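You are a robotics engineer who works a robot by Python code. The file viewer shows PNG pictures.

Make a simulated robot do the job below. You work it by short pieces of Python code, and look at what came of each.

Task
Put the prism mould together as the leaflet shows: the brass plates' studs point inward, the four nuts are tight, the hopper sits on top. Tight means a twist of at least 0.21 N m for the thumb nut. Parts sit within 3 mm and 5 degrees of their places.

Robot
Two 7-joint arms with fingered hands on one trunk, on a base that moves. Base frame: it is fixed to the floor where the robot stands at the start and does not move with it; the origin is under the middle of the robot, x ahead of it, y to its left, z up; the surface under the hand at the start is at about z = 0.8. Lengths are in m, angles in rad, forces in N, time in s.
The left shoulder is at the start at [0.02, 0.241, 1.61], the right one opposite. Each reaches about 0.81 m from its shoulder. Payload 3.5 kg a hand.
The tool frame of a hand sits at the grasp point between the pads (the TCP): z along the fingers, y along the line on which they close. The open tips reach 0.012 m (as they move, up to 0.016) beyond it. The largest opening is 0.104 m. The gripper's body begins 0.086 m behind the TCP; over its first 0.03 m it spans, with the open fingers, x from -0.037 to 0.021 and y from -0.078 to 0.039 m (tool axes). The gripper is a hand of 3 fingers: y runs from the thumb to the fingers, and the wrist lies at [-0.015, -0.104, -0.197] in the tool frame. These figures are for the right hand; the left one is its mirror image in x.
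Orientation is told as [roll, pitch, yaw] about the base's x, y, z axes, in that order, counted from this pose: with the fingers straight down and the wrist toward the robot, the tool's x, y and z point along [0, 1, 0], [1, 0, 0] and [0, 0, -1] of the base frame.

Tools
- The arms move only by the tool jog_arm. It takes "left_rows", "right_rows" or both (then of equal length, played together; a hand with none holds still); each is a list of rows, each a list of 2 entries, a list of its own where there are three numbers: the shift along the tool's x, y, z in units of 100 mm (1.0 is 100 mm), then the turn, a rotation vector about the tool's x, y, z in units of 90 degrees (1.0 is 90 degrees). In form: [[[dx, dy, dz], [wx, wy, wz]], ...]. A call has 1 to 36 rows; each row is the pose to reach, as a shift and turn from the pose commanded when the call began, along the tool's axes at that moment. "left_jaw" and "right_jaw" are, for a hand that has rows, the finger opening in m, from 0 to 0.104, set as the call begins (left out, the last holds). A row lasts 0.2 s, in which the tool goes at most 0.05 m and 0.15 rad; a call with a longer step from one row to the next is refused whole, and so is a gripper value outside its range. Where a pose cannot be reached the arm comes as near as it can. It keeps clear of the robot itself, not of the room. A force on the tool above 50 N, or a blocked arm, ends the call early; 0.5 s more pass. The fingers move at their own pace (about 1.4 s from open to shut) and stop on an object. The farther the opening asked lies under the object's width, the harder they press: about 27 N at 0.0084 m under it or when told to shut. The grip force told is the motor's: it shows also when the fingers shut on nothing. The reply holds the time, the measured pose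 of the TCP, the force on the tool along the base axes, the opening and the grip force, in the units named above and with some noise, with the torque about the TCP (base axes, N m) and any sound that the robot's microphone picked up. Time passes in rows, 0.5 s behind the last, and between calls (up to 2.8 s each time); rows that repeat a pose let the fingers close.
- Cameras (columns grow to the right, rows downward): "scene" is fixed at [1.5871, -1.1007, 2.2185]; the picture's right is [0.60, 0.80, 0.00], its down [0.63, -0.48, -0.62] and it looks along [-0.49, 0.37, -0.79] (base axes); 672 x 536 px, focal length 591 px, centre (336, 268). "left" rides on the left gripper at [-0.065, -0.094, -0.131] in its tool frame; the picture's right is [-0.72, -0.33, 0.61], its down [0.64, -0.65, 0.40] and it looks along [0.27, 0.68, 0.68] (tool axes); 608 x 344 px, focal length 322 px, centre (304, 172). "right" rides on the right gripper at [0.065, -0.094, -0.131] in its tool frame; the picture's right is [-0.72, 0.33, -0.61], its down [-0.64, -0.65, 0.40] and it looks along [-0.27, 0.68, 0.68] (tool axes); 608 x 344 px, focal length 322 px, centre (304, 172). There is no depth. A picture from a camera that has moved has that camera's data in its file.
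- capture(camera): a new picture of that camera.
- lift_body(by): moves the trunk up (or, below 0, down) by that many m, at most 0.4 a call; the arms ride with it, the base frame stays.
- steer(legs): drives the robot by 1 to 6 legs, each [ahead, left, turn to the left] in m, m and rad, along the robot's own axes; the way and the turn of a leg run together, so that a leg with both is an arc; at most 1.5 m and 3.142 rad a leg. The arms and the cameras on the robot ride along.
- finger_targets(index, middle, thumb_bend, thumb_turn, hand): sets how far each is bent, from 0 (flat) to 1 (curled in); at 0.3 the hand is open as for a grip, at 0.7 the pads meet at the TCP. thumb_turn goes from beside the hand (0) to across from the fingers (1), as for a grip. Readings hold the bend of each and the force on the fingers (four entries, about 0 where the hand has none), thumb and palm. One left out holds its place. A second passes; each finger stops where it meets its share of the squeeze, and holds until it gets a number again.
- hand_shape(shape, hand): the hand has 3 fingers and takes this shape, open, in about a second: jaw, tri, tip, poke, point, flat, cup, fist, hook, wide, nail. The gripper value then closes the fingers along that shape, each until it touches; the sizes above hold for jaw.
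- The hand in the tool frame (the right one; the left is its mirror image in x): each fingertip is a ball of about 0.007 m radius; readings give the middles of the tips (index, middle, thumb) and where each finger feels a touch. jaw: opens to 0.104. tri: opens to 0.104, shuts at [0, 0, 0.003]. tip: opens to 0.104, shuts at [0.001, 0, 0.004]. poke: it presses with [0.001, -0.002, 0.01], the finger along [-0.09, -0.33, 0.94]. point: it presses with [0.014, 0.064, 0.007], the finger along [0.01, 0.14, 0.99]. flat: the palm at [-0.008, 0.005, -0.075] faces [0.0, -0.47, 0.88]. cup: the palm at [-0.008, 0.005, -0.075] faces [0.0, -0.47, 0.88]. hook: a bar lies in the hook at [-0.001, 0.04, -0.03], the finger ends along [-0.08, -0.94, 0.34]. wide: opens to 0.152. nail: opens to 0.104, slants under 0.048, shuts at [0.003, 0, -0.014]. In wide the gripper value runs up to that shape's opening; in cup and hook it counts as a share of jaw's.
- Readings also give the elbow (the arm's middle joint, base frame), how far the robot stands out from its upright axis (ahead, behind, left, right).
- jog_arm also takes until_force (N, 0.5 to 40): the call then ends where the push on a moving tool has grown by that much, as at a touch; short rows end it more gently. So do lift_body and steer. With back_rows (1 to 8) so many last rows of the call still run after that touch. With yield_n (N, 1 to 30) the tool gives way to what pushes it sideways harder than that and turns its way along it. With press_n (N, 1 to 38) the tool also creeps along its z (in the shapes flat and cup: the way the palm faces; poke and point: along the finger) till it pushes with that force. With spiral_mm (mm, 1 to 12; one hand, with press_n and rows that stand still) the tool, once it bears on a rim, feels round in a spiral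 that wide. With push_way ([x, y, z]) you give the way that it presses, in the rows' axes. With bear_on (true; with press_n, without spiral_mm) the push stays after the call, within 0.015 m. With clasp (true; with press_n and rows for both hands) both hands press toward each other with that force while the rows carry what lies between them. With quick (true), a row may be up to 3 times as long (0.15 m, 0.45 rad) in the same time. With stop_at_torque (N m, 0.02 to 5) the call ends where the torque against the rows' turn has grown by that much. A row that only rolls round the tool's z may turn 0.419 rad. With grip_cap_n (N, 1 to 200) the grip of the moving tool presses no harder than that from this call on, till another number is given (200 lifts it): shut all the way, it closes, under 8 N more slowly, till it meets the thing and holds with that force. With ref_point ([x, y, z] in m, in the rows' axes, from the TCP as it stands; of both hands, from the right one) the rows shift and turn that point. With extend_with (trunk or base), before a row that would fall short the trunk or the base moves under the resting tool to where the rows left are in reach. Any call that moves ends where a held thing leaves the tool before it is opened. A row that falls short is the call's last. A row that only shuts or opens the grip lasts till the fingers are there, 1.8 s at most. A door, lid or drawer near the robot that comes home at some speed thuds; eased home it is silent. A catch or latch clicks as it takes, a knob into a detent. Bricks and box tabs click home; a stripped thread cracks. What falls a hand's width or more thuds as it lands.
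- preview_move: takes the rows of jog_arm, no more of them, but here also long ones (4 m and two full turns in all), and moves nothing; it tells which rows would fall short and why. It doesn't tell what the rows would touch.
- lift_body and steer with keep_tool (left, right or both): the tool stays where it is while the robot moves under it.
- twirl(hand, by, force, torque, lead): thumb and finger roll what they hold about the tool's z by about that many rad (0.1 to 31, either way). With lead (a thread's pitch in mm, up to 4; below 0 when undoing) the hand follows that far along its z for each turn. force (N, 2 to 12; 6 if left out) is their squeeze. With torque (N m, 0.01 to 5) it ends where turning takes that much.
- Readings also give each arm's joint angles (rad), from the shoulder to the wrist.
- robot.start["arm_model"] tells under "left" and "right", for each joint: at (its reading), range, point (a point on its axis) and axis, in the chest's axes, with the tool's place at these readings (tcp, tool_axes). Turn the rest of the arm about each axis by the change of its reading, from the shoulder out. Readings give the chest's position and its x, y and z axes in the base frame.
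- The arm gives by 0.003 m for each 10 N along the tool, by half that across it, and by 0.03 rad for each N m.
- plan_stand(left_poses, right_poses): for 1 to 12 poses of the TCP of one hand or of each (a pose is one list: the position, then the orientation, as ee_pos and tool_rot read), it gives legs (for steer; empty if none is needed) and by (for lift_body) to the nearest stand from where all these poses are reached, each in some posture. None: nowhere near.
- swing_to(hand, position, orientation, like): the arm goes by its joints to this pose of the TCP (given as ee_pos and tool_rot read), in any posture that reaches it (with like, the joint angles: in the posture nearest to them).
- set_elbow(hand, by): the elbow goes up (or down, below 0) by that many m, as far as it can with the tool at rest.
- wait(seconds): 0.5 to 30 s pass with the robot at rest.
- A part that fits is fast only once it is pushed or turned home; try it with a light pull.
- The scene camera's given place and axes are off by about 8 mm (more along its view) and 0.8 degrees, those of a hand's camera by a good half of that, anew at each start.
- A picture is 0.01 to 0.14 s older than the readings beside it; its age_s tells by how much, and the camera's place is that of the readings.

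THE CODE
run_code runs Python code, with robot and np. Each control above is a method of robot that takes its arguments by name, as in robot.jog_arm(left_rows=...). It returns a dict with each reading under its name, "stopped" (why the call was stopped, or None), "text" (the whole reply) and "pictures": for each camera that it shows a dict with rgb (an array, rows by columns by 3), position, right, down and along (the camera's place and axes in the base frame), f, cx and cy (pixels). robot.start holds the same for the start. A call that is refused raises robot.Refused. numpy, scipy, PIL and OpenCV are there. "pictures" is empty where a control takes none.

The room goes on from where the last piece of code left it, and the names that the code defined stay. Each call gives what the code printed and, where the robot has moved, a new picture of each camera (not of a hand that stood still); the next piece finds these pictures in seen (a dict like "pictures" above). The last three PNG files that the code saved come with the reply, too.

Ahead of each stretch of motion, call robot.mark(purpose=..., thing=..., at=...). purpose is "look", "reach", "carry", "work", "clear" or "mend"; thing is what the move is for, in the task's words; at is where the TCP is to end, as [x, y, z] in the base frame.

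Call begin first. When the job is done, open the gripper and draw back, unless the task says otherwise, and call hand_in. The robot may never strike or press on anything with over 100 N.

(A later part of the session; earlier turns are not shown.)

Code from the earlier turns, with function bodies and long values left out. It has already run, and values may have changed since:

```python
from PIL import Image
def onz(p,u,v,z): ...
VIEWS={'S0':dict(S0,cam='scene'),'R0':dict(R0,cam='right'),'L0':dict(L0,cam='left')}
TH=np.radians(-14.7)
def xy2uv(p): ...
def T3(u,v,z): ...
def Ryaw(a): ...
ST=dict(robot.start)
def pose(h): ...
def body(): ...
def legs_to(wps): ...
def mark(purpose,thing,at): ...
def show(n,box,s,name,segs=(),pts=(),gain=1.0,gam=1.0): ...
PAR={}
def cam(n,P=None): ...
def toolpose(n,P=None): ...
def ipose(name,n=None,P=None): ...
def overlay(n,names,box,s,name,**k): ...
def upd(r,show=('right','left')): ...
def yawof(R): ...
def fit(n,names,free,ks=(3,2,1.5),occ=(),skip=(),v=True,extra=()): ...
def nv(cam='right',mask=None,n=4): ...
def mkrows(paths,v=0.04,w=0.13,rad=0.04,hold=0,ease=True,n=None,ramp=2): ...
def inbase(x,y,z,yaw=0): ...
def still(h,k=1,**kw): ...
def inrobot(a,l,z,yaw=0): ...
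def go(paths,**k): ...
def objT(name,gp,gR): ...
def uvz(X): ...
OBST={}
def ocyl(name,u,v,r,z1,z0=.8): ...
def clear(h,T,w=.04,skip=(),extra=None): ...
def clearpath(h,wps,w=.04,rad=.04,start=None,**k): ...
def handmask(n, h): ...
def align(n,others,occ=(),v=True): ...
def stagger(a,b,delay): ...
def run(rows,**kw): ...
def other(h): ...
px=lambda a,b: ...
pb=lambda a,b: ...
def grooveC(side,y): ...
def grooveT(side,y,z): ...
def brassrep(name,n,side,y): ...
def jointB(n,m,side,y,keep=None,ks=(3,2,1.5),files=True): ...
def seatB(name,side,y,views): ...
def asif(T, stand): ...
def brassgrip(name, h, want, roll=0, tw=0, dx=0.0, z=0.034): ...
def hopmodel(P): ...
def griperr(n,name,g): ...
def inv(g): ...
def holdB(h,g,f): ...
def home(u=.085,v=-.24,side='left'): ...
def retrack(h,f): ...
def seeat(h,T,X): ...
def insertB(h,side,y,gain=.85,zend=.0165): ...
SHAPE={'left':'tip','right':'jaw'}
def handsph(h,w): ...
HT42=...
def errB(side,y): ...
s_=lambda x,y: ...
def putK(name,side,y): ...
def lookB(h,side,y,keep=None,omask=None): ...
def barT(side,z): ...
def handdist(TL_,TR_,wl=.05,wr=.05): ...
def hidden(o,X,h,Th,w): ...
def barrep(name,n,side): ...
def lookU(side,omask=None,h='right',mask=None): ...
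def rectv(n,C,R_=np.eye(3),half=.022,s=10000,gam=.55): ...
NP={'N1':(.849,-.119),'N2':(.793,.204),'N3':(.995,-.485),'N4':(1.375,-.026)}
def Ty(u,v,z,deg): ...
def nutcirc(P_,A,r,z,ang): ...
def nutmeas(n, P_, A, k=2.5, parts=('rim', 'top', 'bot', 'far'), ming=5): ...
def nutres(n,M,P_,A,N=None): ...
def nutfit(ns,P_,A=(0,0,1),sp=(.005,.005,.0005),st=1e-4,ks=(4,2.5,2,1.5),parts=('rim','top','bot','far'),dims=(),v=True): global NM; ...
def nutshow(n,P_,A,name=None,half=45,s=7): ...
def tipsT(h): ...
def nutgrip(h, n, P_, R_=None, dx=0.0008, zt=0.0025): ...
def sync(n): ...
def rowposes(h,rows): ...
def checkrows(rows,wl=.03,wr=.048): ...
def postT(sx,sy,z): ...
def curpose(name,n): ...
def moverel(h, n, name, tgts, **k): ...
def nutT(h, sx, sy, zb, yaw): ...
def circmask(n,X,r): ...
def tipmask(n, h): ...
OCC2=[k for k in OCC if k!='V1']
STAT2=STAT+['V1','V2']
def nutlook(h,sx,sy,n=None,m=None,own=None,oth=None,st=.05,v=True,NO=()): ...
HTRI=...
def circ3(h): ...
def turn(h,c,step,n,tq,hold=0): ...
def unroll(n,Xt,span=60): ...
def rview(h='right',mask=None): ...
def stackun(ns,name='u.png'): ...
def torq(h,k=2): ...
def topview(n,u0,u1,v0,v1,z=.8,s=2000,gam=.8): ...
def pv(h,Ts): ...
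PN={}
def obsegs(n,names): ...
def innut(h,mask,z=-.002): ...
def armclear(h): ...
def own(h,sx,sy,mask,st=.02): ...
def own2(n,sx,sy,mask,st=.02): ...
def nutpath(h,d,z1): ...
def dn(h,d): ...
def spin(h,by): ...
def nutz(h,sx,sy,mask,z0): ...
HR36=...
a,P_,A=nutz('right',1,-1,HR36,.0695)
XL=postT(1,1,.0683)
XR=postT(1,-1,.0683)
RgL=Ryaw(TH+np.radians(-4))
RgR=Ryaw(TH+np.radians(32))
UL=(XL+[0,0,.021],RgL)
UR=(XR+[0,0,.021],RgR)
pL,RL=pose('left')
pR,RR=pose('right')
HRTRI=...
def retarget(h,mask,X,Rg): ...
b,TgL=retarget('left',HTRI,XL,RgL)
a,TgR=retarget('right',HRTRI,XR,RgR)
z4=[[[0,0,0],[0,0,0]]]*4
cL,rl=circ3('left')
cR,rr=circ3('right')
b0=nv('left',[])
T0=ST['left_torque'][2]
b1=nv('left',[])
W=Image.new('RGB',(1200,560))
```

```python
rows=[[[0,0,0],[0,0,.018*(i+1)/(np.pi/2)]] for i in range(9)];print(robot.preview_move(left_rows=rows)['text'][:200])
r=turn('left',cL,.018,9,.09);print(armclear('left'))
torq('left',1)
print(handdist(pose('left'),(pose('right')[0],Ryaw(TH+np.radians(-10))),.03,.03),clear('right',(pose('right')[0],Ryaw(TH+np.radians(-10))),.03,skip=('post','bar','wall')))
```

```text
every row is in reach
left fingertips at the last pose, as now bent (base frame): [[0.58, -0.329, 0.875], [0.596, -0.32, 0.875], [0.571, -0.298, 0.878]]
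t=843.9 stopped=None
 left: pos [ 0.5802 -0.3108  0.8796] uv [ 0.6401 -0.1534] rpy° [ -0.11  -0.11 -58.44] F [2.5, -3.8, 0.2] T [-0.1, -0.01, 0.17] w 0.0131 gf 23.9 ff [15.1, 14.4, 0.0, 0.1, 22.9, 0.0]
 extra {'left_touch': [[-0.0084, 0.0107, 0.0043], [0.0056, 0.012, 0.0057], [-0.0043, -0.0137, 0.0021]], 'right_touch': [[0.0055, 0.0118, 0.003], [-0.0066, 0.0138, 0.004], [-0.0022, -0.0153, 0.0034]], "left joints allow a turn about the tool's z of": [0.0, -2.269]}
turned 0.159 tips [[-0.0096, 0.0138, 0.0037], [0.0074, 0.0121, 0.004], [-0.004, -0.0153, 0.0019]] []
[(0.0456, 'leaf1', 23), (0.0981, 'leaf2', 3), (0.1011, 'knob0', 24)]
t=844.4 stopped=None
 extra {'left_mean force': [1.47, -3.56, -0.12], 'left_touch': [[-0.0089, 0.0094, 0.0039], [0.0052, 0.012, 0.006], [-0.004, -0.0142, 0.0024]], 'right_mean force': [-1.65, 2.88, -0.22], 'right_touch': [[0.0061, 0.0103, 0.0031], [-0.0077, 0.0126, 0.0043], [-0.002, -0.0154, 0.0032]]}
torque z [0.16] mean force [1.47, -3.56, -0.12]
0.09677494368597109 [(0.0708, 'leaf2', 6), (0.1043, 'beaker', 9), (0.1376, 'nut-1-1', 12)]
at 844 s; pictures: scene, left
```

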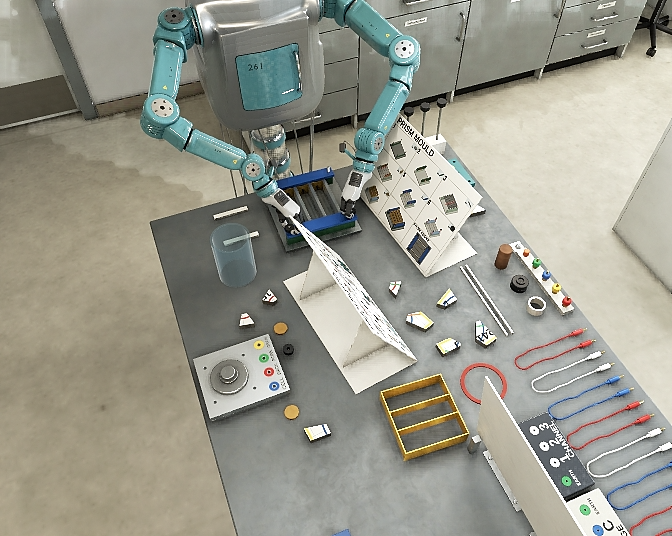

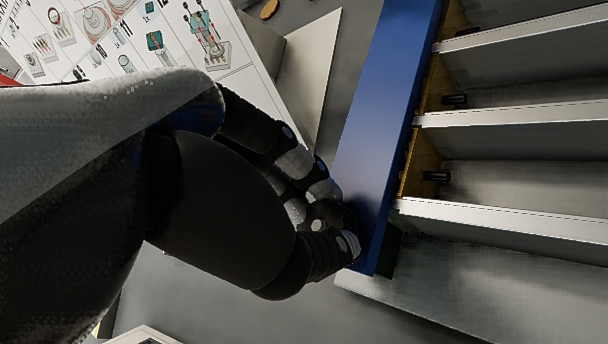

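```python
print(r.keys())
mark('work','thumb nut',pose('right')[0])
cR,rr=circ3('right');T0=ST['right_torque'][2];print(cR,rr,T0)
a0=nv('right',[])
r=turn('right',np.array([-.0025,-.0005]),.02,36,.27)
a1=nv('right',[]);b2=nv('left',[])
W=Image.new('RGB',(1800,560));W.paste(show(a0,(250,180,350,273),6,None,gam=.5),(0,0));W.paste(show(a1,(250,180,350,273),6,None,gam=.5),(600,0));W.paste(show(b2,(270,180,370,273),6,None,gam=.5),(1200,0));W.save('n.png')
```

```text
dict_keys(['stopped', 'text', 'time_s', 'left_ee_pos', 'left_tool_rot', 'left_wrist_force', 'left_torque', 'left_grip_width', 'left_finger_force', 'left_shape', 'left_bend', 'left_finger forces', 'left_fingertips', 'left_touch', 'left_joint angles', 'left_elbow', 'right_ee_pos', 'right_tool_rot', 'right_wrist_force', 'right_torque', 'right_grip_width', 'right_finger_force', 'right_shape', 'right_bend', 'right_finger forces', 'right_fingertips', 'right_touch', 'right_joint angles', 'right_elbow', "left joints allow a turn about the tool's z of", 'trunk travel left (down, up)', 'robot x, y, heading', 'stands out', 'chest position', 'chest axes', 'pictures'])
[-0.0029 -0.001 ] 0.014428660007543325 0.0
t=852.7 stopped=stopped in row 29 (right hand): the torque grew by the amount asked; the commanded pose is now the measured one
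 right: pos [ 0.5244 -0.4965  0.8781] uv [ 0.6332 -0.3472] rpy° [  0.23   0.17 -12.95] F [0.9, 1.3, 0.7] T [0.0, -0.01, 0.23] w 0.0182 gf 24.1 ff [8.9, 14.2, 0.0, 0.0, 20.3, 0.0]
 extra {'left_touch': [[-0.0074, 0.0099, 0.0042], [0.0076, 0.0124, 0.0047], [-0.0003, -0.0149, 0.0016]], 'right_touch': [[0.0061, 0.0085, 0.003], [-0.0072, 0.0141, 0.004], [-0.0022, -0.0132, 0.0018]], "right joints allow a turn about the tool's z of": [1.571, -0.698], 'stopped in row 29 (right hand)': 'the torque grew by the amount asked; the commanded pose is now the measured one'}
turned 0.535 tips [[0.0093, 0.0115, 0.0024], [-0.008, 0.0182, 0.0036], [-0.0008, -0.0181, 0.0033]] []
at 853 s; pictures: scene, right, n.png
```

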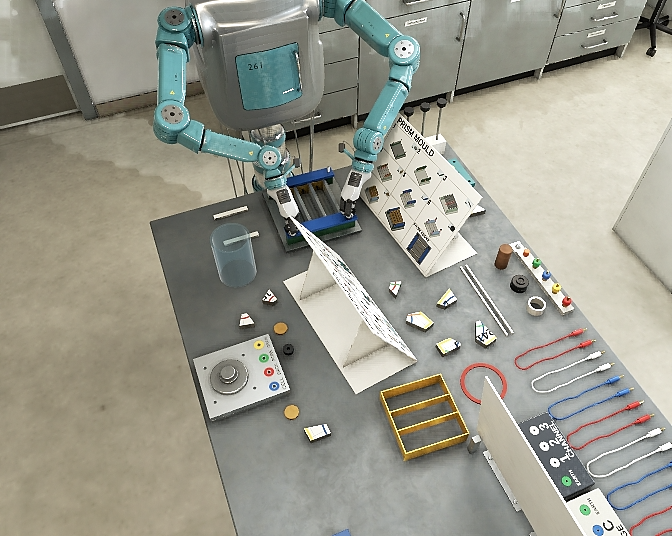

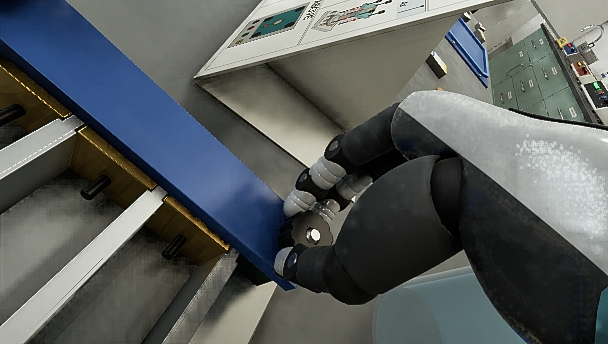

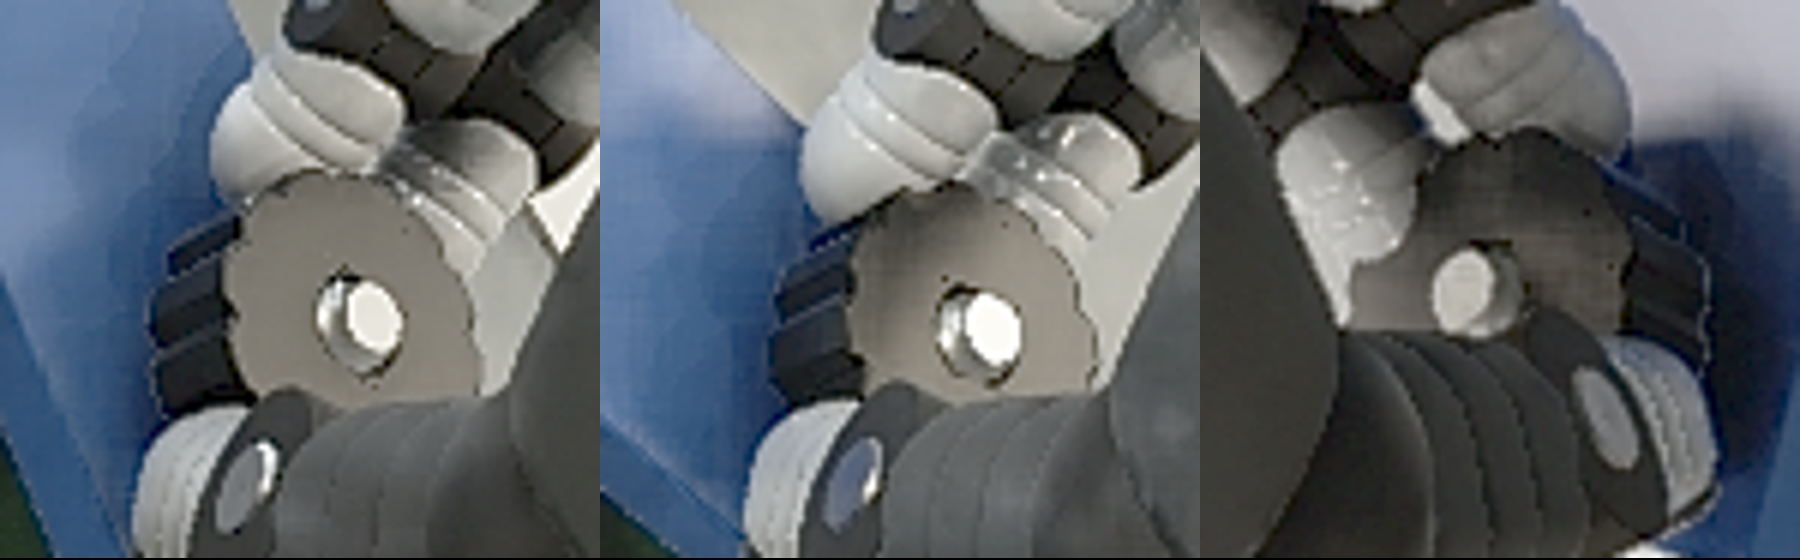

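```python
r=turn('right',np.array([-.002,-.001]),.018,10,.08)
torq('right',1);print('left T',ST['left_torque'])
```

```text
t=854.0 stopped=stopped in row 5 (right hand): the torque grew by the amount asked; the commanded pose is now the measured one
 right: pos [ 0.5246 -0.4964  0.8779] uv [ 0.6334 -0.347 ] rpy° [  0.17   0.06 -15.36] F [0.7, 0.4, 0.2] T [-0.02, -0.04, 0.28] w 0.0185 gf 24.1 ff [9.1, 14.8, 0.0, 0.0, 20.7, 0.0]
 extra {'left_touch': [[-0.0068, 0.0089, 0.0039], [0.0069, 0.0123, 0.0048], [-0.0001, -0.0144, 0.002]], 'right_touch': [[0.0063, 0.0092, 0.0037], [-0.0078, 0.0132, 0.0042], [-0.0005, -0.0131, 0.0025]], "right joints allow a turn about the tool's z of": [1.571, -0.873], 'stopped in row 5 (right hand)': 'the torque grew by the amount asked; the commanded pose is now the measured one'}
turned 0.042 tips [[0.0093, 0.0115, 0.0024], [-0.008, 0.0182, 0.0036], [0.0014, -0.0181, 0.002]] []
t=854.5 stopped=None
 extra {'left_mean force': [-1.74, -0.8, 0.32], 'left_touch': [[-0.0077, 0.0093, 0.0035], [0.0061, 0.0127, 0.0041], [-0.0003, -0.0148, 0.0026]], 'right_mean force': [0.56, 0.66, 0.13], 'right_touch': [[0.0054, 0.0083, 0.003], [-0.0078, 0.0142, 0.0037], [0.0014, -0.0128, 0.0019]]}
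torque z [0.3] mean force [0.56, 0.66, 0.13]
left T [0.0, -0.01, 0.17]
at 855 s; pictures: scene
```

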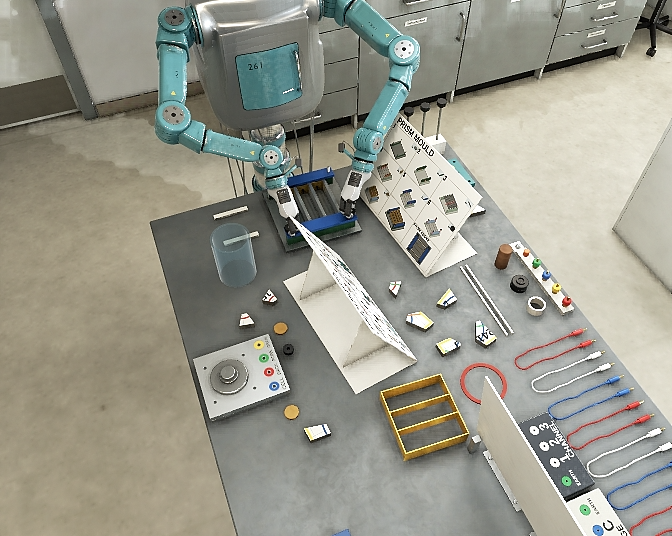

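```python
ocyl('nut11',*xy2uv(XL),.015,.882,.863);ocyl('nut1-1',*xy2uv(XR),.015,.882,.863)
mark('clear','thumb nut',inrobot(.44,-.17,1.135)[0])
z3=[[[0,0,0],[0,0,0]]]*3
r=upd(robot.jog_arm(left_rows=z3,right_rows=z3,left_jaw=.046,right_jaw=.046))
b=nv('left',HT42,4);VIEWS[b]['mask']=HTRI+HT42+handmask(b,'right')+circmask(b,XL-[0,0,.006],.018);align(b,STAT2,OCC2,v=False);tp,tR=toolpose(b);print('nut in tool',(tR.T@(XL-tp)*1000).round(2))
p0,R0=pose('left');TgL=(p0+(XL-tp)-RgL@np.array([.0028,.0005,-.0025]),RgL)
pR,RR=pose('right');DR=inrobot(.44,-.17,1.135)
A_=mkrows({'right':[(pR+[0,0,.08],RR),DR]},rad=.05);B_=mkrows({'left':[TgL]},w=.11)
rows=stagger(A_,B_,3);checkrows(rows,.046,.046)
mark('work','thumb nut',TgL[0])
r=run(rows);print(armclear('left'))
r=still('left',4,left_jaw=0,grip_cap_n=24);cL,rl=circ3('left');print(cL,rl)
```

```text
t=856.5 stopped=None
 right: pos [ 0.5246 -0.4964  0.8779] uv [ 0.6334 -0.347 ] rpy° [  0.23   0.   -15.87] F [-0.1, 0.0, 1.1] T [0.0, -0.01, -0.02] w 0.0444 gf 0.0 ff [0.0, 0.0, 0.0, 0.0, 0.0, 0.0]
 left: pos [ 0.5782 -0.3131  0.8793] uv [ 0.6387 -0.1561] rpy° [  0.06   0.   -58.5 ] F [0.3, 0.0, 0.4] T [0.02, 0.02, -0.01] w 0.044 gf 0.0 ff [0.0, 0.1, 0.1, 0.1, 0.0, 0.0]
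 extra {'left_mean force': [-0.23, -0.15, 0.46], 'right_mean force': [0.22, 0.09, 0.12], "left joints allow a turn about the tool's z of": [0.0, -2.269], "right joints allow a turn about the tool's z of": [1.571, -0.873]}
nut in tool [ 3.1  -0.55 -1.88]
11 rows; hands apart 0.106 left (0.0044, 'bar1', 0) right (0.0092, 'nut1-1', 1)
t=859.1 stopped=None
 right: pos [ 0.4217 -0.5495  1.1357] uv [ 0.5473 -0.4245] rpy° [  0.17  -0.11 -14.9 ] F [0.8, 0.2, 0.0] T [0.02, -0.02, 0.02] w 0.0444 gf 0.0 ff [0.1, 0.0, 0.1, 0.1, 0.0, 0.1]
 left: pos [ 0.5809 -0.3127  0.8783] uv [ 0.6412 -0.1551] rpy° [ -0.23  -0.06 -18.51] F [0.3, 0.4, -0.7] T [0.02, 0.0, 0.01] w 0.044 gf 0.1 ff [0.1, 0.1, 0.0, 0.0, 0.0, 0.1]
 extra {"left joints allow a turn about the tool's z of": [0.698, -1.571], "right joints allow a turn about the tool's z of": [2.269, -4.014]}
[(0.0428, 'leaf1', 25), (0.0801, 'knob0', 25), (0.0998, 'rod0', 25)]
t=861.1 stopped=None
 left: pos [ 0.5806 -0.3126  0.8782] uv [ 0.6409 -0.155 ] rpy° [ -0.11  -0.06 -18.51] F [-0.5, 0.6, 0.2] T [0.03, -0.02, 0.05] w 0.021 gf 16.7 ff [6.2, 7.9, 0.0, 0.0, 14.6, 0.1]
 extra {'left_mean force': [-0.16, 0.06, -0.05], 'left_touch': [[-0.006, 0.0112, 0.0034], [0.0059, 0.0128, 0.004], [0.0011, -0.0154, 0.0025]], 'right_mean force': [0.02, -0.1, 0.1], "left joints allow a turn about the tool's z of": [0.698, -1.571]}
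[ 0.0017 -0.001 ] 0.014419261351768528
at 861 s; pictures: scene, right, left
```

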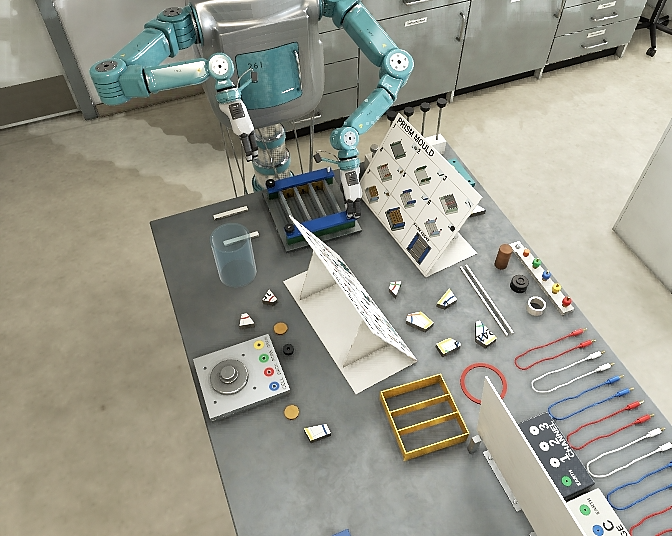

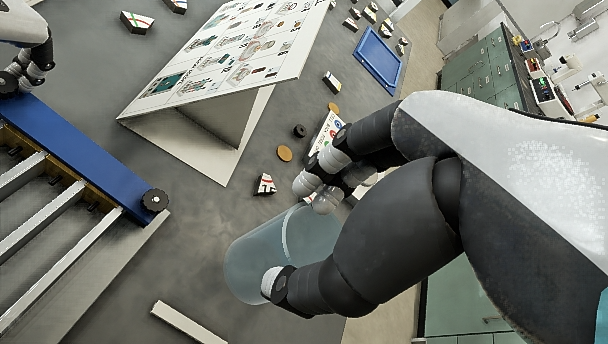

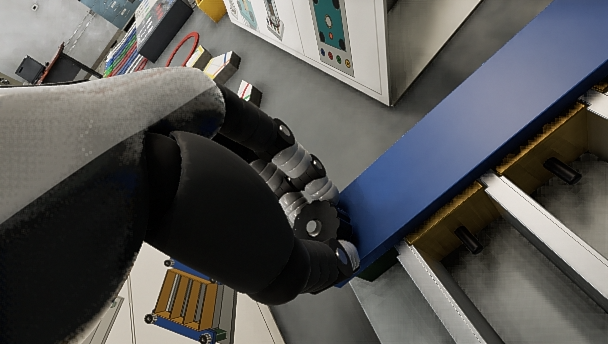

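```python
b0=nv('left',[])
r=turn('left',np.array([.002,-.0007]),.018,30,.26)
b1=nv('left',[]);print(armclear('left'))
W=Image.new('RGB',(1200,560));W.paste(show(b0,(270,180,370,273),6,None,gam=.5),(0,0));W.paste(show(b1,(270,180,370,273),6,None,gam=.5),(600,0));W.save('n.png')
```

```text
t=865.0 stopped=stopped in row 12 (left hand): the torque grew by the amount asked; the commanded pose is now the measured one
 left: pos [ 0.5787 -0.3146  0.8783] uv [ 0.6396 -0.1575] rpy° [  0.06  -0.34 -29.22] F [-1.2, -1.2, 0.4] T [-0.02, -0.03, 0.29] w 0.0192 gf 23.9 ff [8.9, 19.0, 0.0, 0.0, 25.4, 0.1]
 extra {'left_touch': [[-0.0048, 0.0124, 0.0043], [0.0076, 0.0128, 0.004], [0.0003, -0.0147, 0.0026]], "left joints allow a turn about the tool's z of": [0.524, -1.745], 'stopped in row 12 (left hand)': 'the torque grew by the amount asked; the commanded pose is now the measured one'}
turned 0.187 tips [[-0.0089, 0.0155, 0.0032], [0.0094, 0.0169, 0.004], [-0.0021, -0.0182, 0.0028]] []
[(0.0414, 'leaf1', 24), (0.0838, 'knob0', 24), (0.1026, 'leaf2', 2)]
at 865 s; pictures: scene, left, n.png
```

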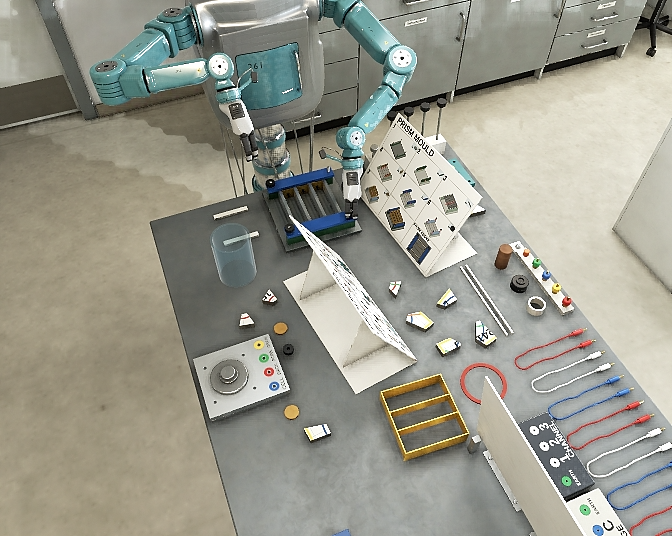

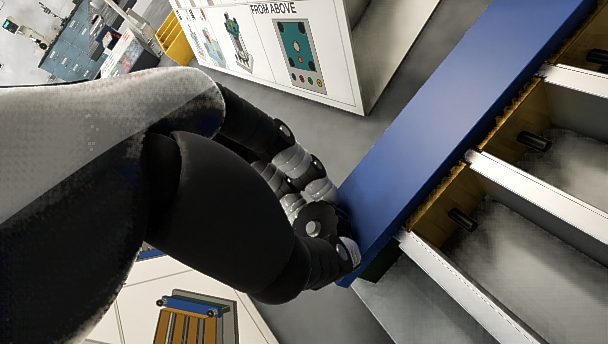

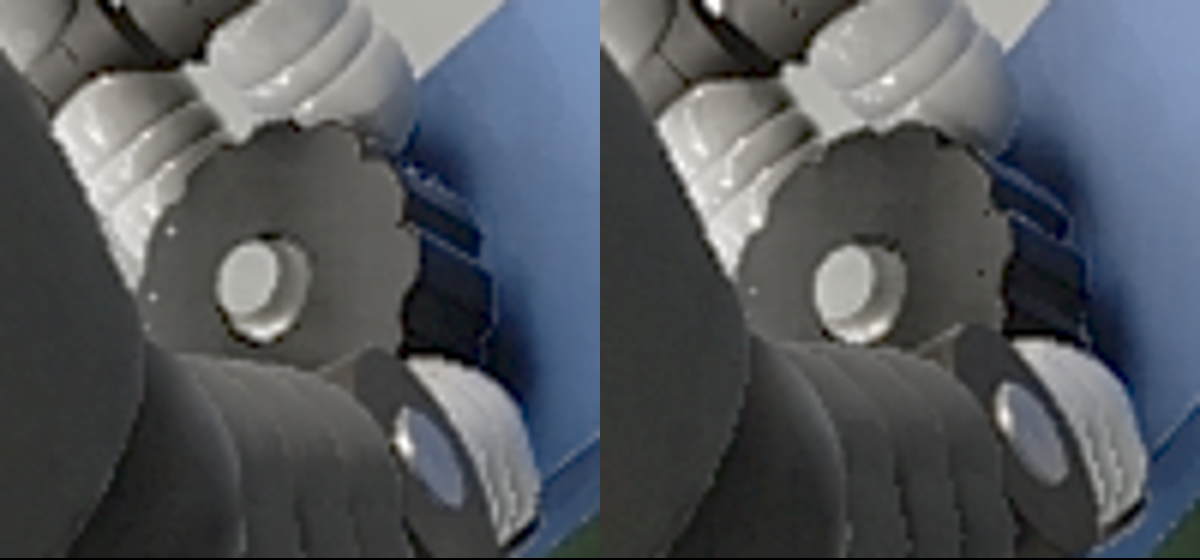

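```python
torq('left',1)
DL=inrobot(.44,.21,1.135)
mark('clear','thumb nut',DL[0])
r=still('left',3,left_jaw=.046)
pL,RL=pose('left');w=[(pL+[0,0,.08],RL),(T3(.60,-.15,1.10),RL),DL];print(clearpath('left',w,.046,rad=.05))
r=go({'left':w},rad=.05)
for h in('left','right'):
    r=upd(robot.hand_shape(shape='tip',hand=h),[]);SHAPE[h]='tip'
p,R=ipose('HP');print(uvz(p),np.degrees(yawof(R)-TH),{k:round(v,4) for k,v in PAR.items() if k.startswith('d.')})
C,Rb,hs,_=OBST['board3'];print([uvz(C+Rb@(hs*[s,0,0])) for s in(-1,1)])
```

```text
t=865.5 stopped=None
 extra {'left_mean force': [-1.14, -1.1, 0.2], 'left_touch': [[-0.006, 0.0122, 0.0026], [0.0085, 0.0143, 0.0043], [0.0005, -0.0149, 0.0036]], 'right_mean force': [-0.51, 0.09, -0.19]}
torque z [0.31] mean force [-1.14, -1.1, 0.2]
t=867.2 stopped=None
 left: pos [ 0.5788 -0.3145  0.8784] uv [ 0.6397 -0.1573] rpy° [  0.17  -0.17 -29.68] F [0.2, 0.7, -0.1] T [-0.01, 0.0, -0.01] w 0.0454 gf 0.0 ff [0.0, 0.0, 0.0, 0.0, 0.1, 0.0]
 extra {'left_mean force': [0.09, -0.23, 0.06], 'right_mean force': [0.06, 0.01, -0.09], "left joints allow a turn about the tool's z of": [0.524, -1.745]}
[(0.0054, 'bar1', 0), (0.0081, 'nut11', 1), (0.0191, 'post11', 10), (0.127, 'leaf1', 1)]
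t=869.6 stopped=None
 left: pos [ 0.5152 -0.1824  1.1342] uv [ 0.5446 -0.0457] rpy° [ -0.17   0.   -14.32] F [0.1, -0.2, -0.2] T [-0.04, 0.0, 0.02] w 0.0454 gf 0.1 ff [0.1, 0.1, 0.0, 0.0, 0.0, 0.1]
 extra {"left joints allow a turn about the tool's z of": [3.84, -1.92]}
t=870.5 stopped=None
t=871.4 stopped=None
[ 1.3046 -0.2372  0.8001] -94.04017418310526 {'d.zt': 0.8001, 'd.Lw': 0.2218, 'd.Ww': 0.0199, 'd.Hw': 0.04, 'd.Hs': 0.1981, 'd.Pw': 0.05, 'd.Sw': 0.0108, 'd.Sd': 0.0049, 'd.Ld': 0.1961, 'd.Wd': 0.0099, 'd.Hd': 0.0396, 'd.G0': 0.0789, 'd.G1': 0.0909, 'd.Gd': 0.002, 'd.Lb': 0.2685, 'd.Wb': 0.2493, 'd.Hb': 0.0134, 'd.Ps': 0.2081, 'd.Pr': 0.0038, 'd.Ph': 0.07, 'd.Lk': 0.0423, 'd.Wk': 0.0098, 'd.Hk': 0.0387, 'd.Lu': 0.2255, 'd.Wu': 0.0396, 'd.Hu': 0.0095, 'd.Ou': -0.0001, 'd.Ws': 0.0203, 'd.Ls': 0.2219, 'd.Tr': 0.0039, 'd.tipr': 0.007, 'd.Lh': 0.1643, 'd.Wh': 0.1683, 'd.Hh': 0.0446, 'd.Th': 0.003, 'd.Tp': 0.003, 'd.Sk': 0.0105, 'd.Pp': 0.0499}
[array([ 1.4019, -0.1676,  1.0145]), array([ 1.7119, -0.168 ,  1.0145])]
at 871 s; pictures: scene, right, left
```

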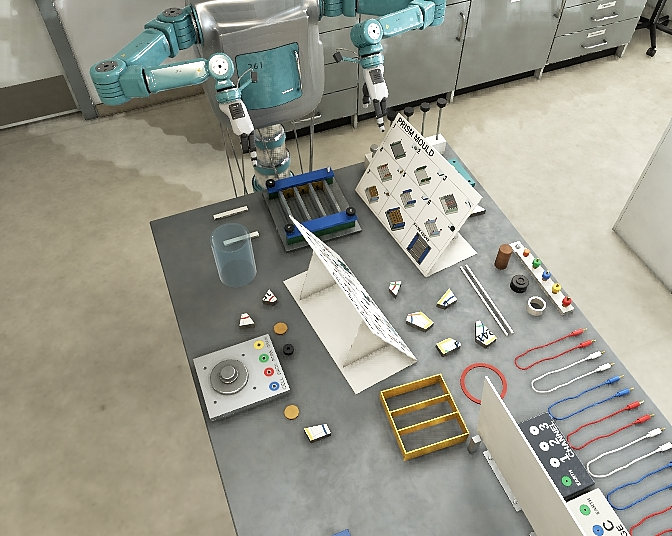

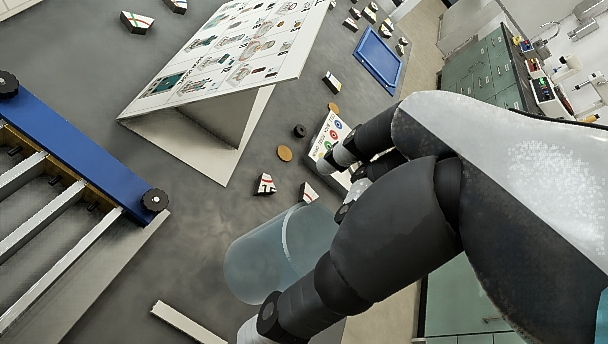

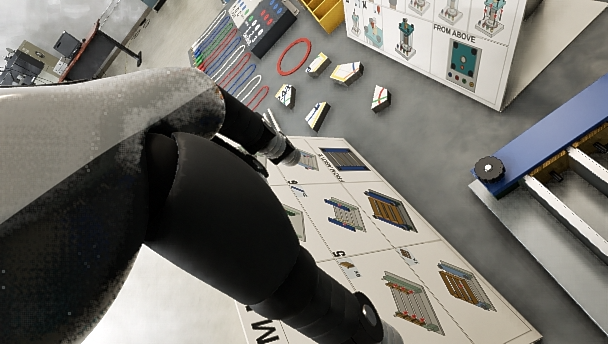

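```python
def hopgrip(deg,zp=.034,dx=0.):
    t=np.radians(deg);G=np.array([[np.cos(t),0,-np.sin(t)],[0,-1,0],[-np.sin(t),0,-np.cos(t)]]).T
    return np.array([dx,0,zp])-G@np.array([0,0,.0035]),G
def hopT(z,yaw=0):return inbase(0,0,z,np.pi+yaw)
for deg in(15,25):
    gH=hopgrip(deg);TH_=objT('HP',*gH);print('lean',deg,uvz(TH_[0]),'wrist',uvz(TH_[0]+TH_[1]@[-.015,-.104,-.197]),clear('right',TH_,.068,skip=('hopper',)))
    for stand in[(1.27,-.995,135),(1.30,-.995,145),(1.22,-.995,140),(1.33,-.995,125)]:
        print(' ',stand,pv('right',[asif((TH_[0]+[0,0,z],TH_[1]),stand) for z in(.15,0)]))
    P_,R_=hopT(.0295);Tm=(P_+R_@gH[0],R_@gH[1]);print(' mould: yaw',np.degrees(np.arctan2(Tm[1][1,1],Tm[1][0,1])-TH),uvz(Tm[0]+Tm[1]@[-.015,-.104,-.197]),clear('right',Tm,.068))
    for stand in[(.05,-.25,0),(.10,-.22,0),(.06,-.16,0)]:print(' ',stand,pv('right',[asif((Tm[0]+[0,0,z],Tm[1]),stand) for z in(.15,0)]))
topview('S3',.85,1.5,-.8,-.1,.81,s=1700).save('t.png')
```

```text
lean 15 [ 1.3045 -0.2381  0.8375] wrist [ 1.4057 -0.2818  1.0317] [(0.0617, 'board3', 17), (0.0875, 'boardpost', 11), (0.0878, 'leaf2', 4)]
  (1.27, -0.995, 135) every row is in reach
  (1.3, -0.995, 145) every row is in reach
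  (1.22, -0.995, 140) every row is in reach
  (1.33, -0.995, 125) right hand would fall short: row 2 (row 2: the arm is stretched; short by 0.061 m and 0.0 rad; the last pose is in reach with the trunk moved by -0.15 m; with extend_with the robot looks for a place from which the rows are in reach)
 mould: yaw 88.38292418535666 [ 0.4941 -0.3524  1.0745] [(0.0742, 'bar-1', 2), (0.0777, 'bar1', 0), (0.0819, 'nut-1-1', 12)]
  (0.05, -0.25, 0) every row is in reach
  (0.1, -0.22, 0) every row is in reach
  (0.06, -0.16, 0) every row is in reach
lean 25 [ 1.3045 -0.2386  0.8373] wrist [ 1.4033 -0.3155  1.0222] [(0.0893, 'leaf2', 4), (0.0904, 'boardpost', 11), (0.0943, 'board3', 16)]
  (1.27, -0.995, 135) every row is in reach
  (1.3, -0.995, 145) every row is in reach
  (1.22, -0.995, 140) every row is in reach
  (1.33, -0.995, 125) every row is in reach
 mould: yaw 88.38292418535666 [ 0.4604 -0.3515  1.065 ] [(0.0681, 'bar-1', 4), (0.0706, 'post-1-1', 18), (0.0721, 'nut-1-1', 18)]
  (0.05, -0.25, 0) every row is in reach
  (0.1, -0.22, 0) every row is in reach
  (0.06, -0.16, 0) every row is in reach
at 872 s; pictures: scene, right, t.png
```

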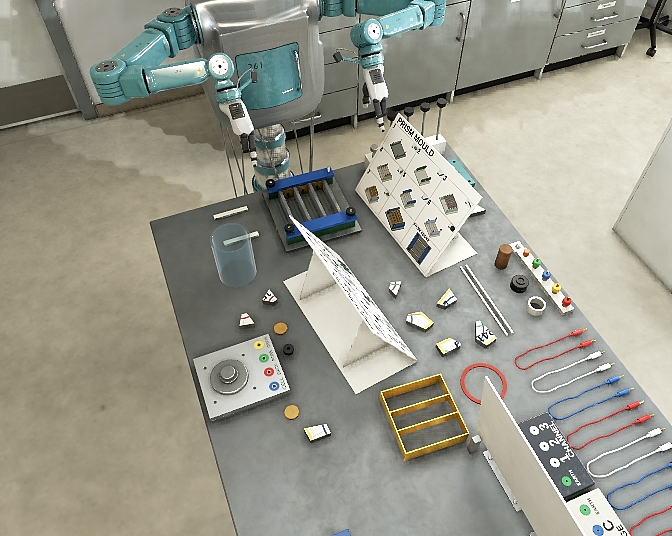

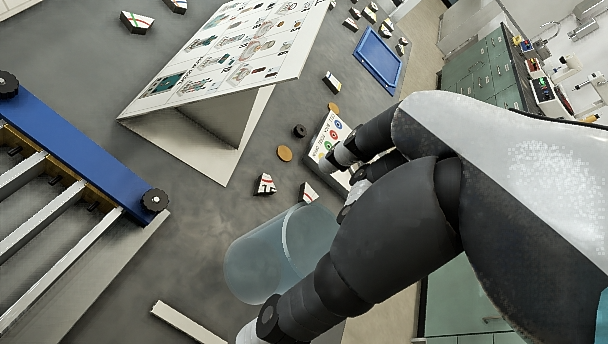

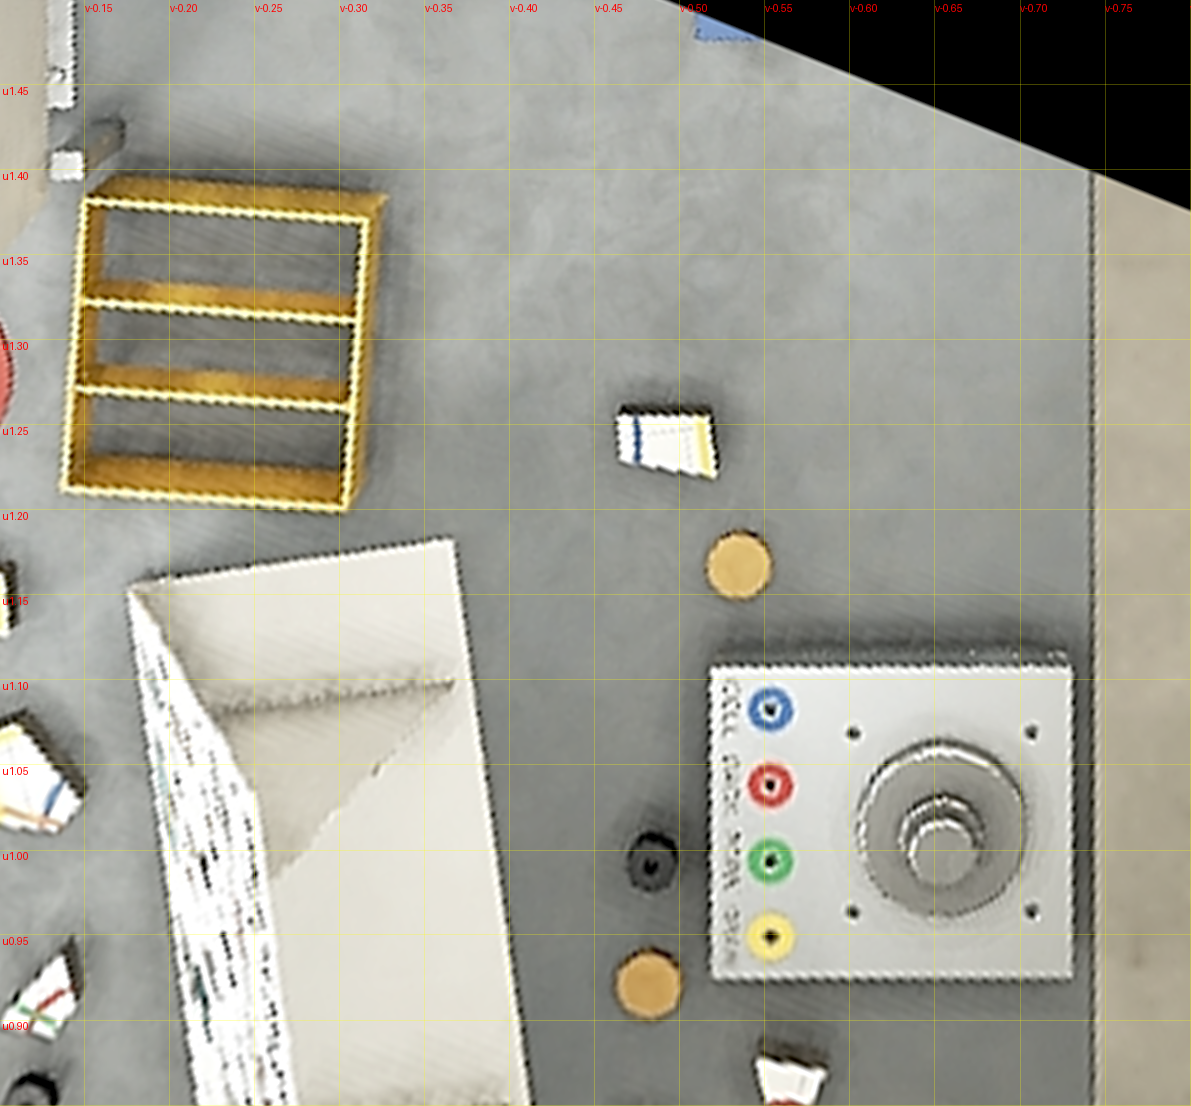

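```python
ocyl('disc1',.922,-.482,.02,.806)
for y in(20,30,40):print(y,clear('left',Ty(*NP['N3'],.8155,y),.044))
for stand in[(1.08,-1.0,90),(1.03,-1.0,85),(1.12,-1.0,90)]:print(stand,pv('left',[asif(Ty(*NP['N3'],z,28),stand) for z in(1.0,.81)]),'|',pv('left',[asif(Ty(*NP['N3'],z,28),(stand[0],-1.03,stand[2])) for z in(1.0,.81)]))
```

```text
20 [(0.0113, 'device', 11), (0.0208, 'disc1', 10), (0.0979, 'devknob', 18)]
30 [(0.0054, 'device', 11), (0.0242, 'disc1', 10), (0.0868, 'devknob', 18)]
40 [(0.0003, 'device', 11), (0.0283, 'disc1', 10), (0.079, 'devknob', 18)]
(1.08, -1.0, 90) every row is in reach | every row is in reach
(1.03, -1.0, 85) every row is in reach | every row is in reach
(1.12, -1.0, 90) every row is in reach | every row is in reach
at 872 s; pictures: scene
```

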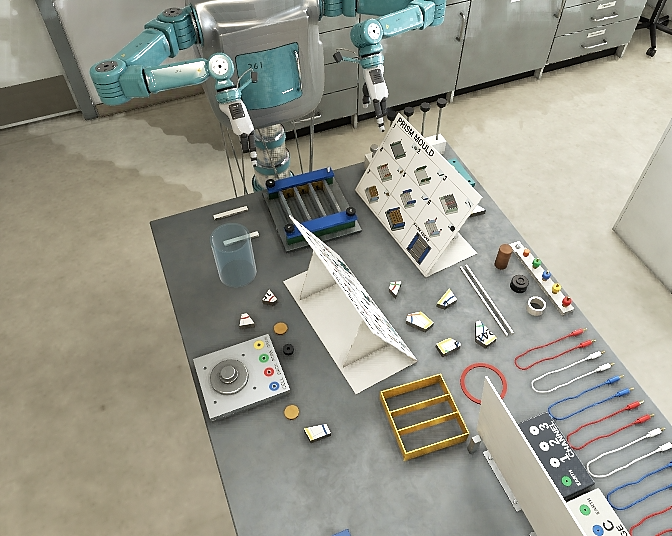

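```python
print([pv('left',[asif(Ty(*NP['N3'],z,y),(1.10,-1.02,90)) for z in(1.0,.81)]) for y in(10,18)])
mark('reach','thumb nut',T3(*NP['N3'],.8155))
r=upd(robot.steer(legs=legs_to([(0.05,-0.75,0),(0.373,-1.075,90),(1.10,-1.0,90)])));print(r['stopped']);body()
```

```text
['every row is in reach', 'every row is in reach']
t=882.2 stopped=None
 right: pos [ 1.0809 -0.8368  1.1338] uv [ 1.2579 -0.5351] rpy° [ 0.29 -0.06 76.6 ] F [0.4, 0.4, -0.5] T [0.0, -0.01, 0.01] w 0.099 gf 0.0 ff [0.1, 0.0, 0.1, 0.0, 0.1, 0.0]
 left: pos [ 0.7151 -0.752   1.1352] uv [ 0.8825 -0.5459] rpy° [-0.11  0.   77.12] F [0.2, -0.3, 0.1] T [0.03, 0.01, -0.05] w 0.0985 gf 0.1 ff [0.1, 0.0, 0.0, 0.1, 0.0, 0.0]
 extra {'cut short': 'leg 2'}
None
base uv [ 1.1074 -0.9821] hd 77.01 chest [ 1.1034 -0.9576] 1.2955 [[0.2236, 0.9724, -0.0667], [-0.9746, 0.2241, -0.0005], [0.0145, 0.0651, 0.9978]] out [0.509, 0.24, 0.545, 0.513] trunk [-0.39, 0.364]
  right q [1.703, 0.864, -1.501, 2.255, 1.044, -1.52, 1.401] elbow [ 1.5492 -0.7083] 1.3086
  left q [1.669, 1.014, -1.459, 2.274, 1.061, -1.466, 1.271] elbow [ 0.6192 -0.7696] 1.3056
at 882 s; pictures: scene, right, left
```

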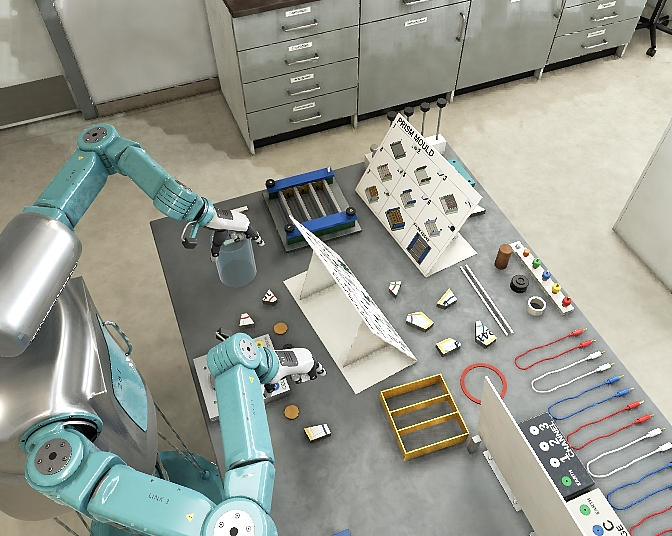

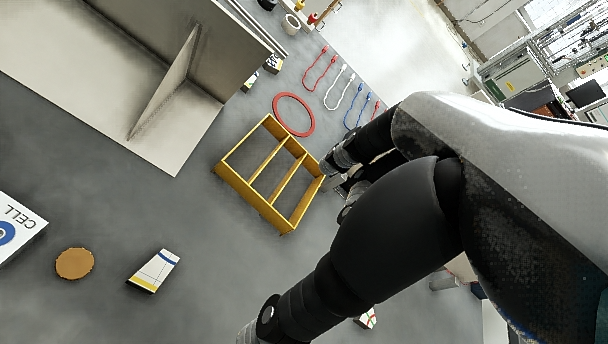

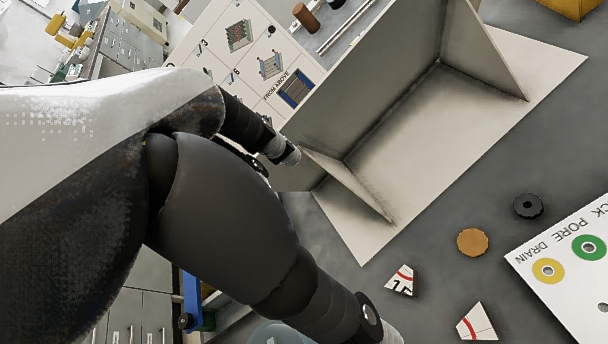

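```python
b=nv('left',HTRI);a=nv('right',HRTRI)
PN['N3'],_=nutfit([b],onz(cam(b),527,204,.818),sp=(.005,.005,.0001));print(uvz(PN['N3']))
fit(a,['HP'],['o.HP.']);p,R=ipose('HP');print('hopper',uvz(p),np.degrees(yawof(R)-TH));overlay(a,['HP'],(180,90,380,250),6,'o.png',gam=.7)
RN=Ryaw(TH+np.radians(17));TN=(PN['N3']-[0,0,.002],RN)
w=[(TN[0]+[0,0,.10],RN),(TN[0]+[0,0,.03],RN)];print(clearpath('left',w,.07,rad=.05),clear('left',TN,.044))
r=go({'left':w},rad=.05,left_jaw=.044,grip_cap_n=9)
b=nv('left',HT42);P_,A=nutfit([b],PN['N3'],sp=(.005,.005,.0001));print(uvz(P_),toolpose(b)[0]-pose('left')[0]);nutshow(b,P_,A,'n.png',half=55)
```

```text
nut [('L261', {'rim': 36, 'top': 25, 'bot': 31, 'far': 39}, 0.29)] sd mm [0.09 0.09 0.1 ] {}
[ 0.9946 -0.4813  0.818 ]
R262:HP n45 med0.39 out0
hopper [ 1.3042 -0.2361  0.8001] -94.0274722303273
[(0.0228, 'device', 10), (0.0322, 'disc1', 10), (0.0827, 'leaf2', 17), (0.1103, 'gus2', 2)] [(0.0168, 'device', 11), (0.019, 'disc1', 10), (0.0927, 'leaf2', 17)]
t=885.4 stopped=None
 left: pos [ 0.8399 -0.7196  0.8455] uv [ 0.995  -0.4829] rpy° [-0.23 -0.11  2.52] F [-0.2, 1.1, -0.4] T [-0.01, 0.01, 0.03] w 0.0443 gf 0.0 ff [0.1, 0.0, 0.1, 0.0, 0.0, 0.1]
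 extra {"left joints allow a turn about the tool's z of": [0.698, -0.175]}
nut [('L263', {'rim': 36, 'top': 20, 'bot': 19, 'far': 31}, 0.57)] sd mm [0.08 0.07 0.1 ] {}
[ 0.9948 -0.4839  0.818 ] [ 0.0001 -0.0004 -0.0017]
at 885 s; pictures: scene, left, o.png, n.png
```

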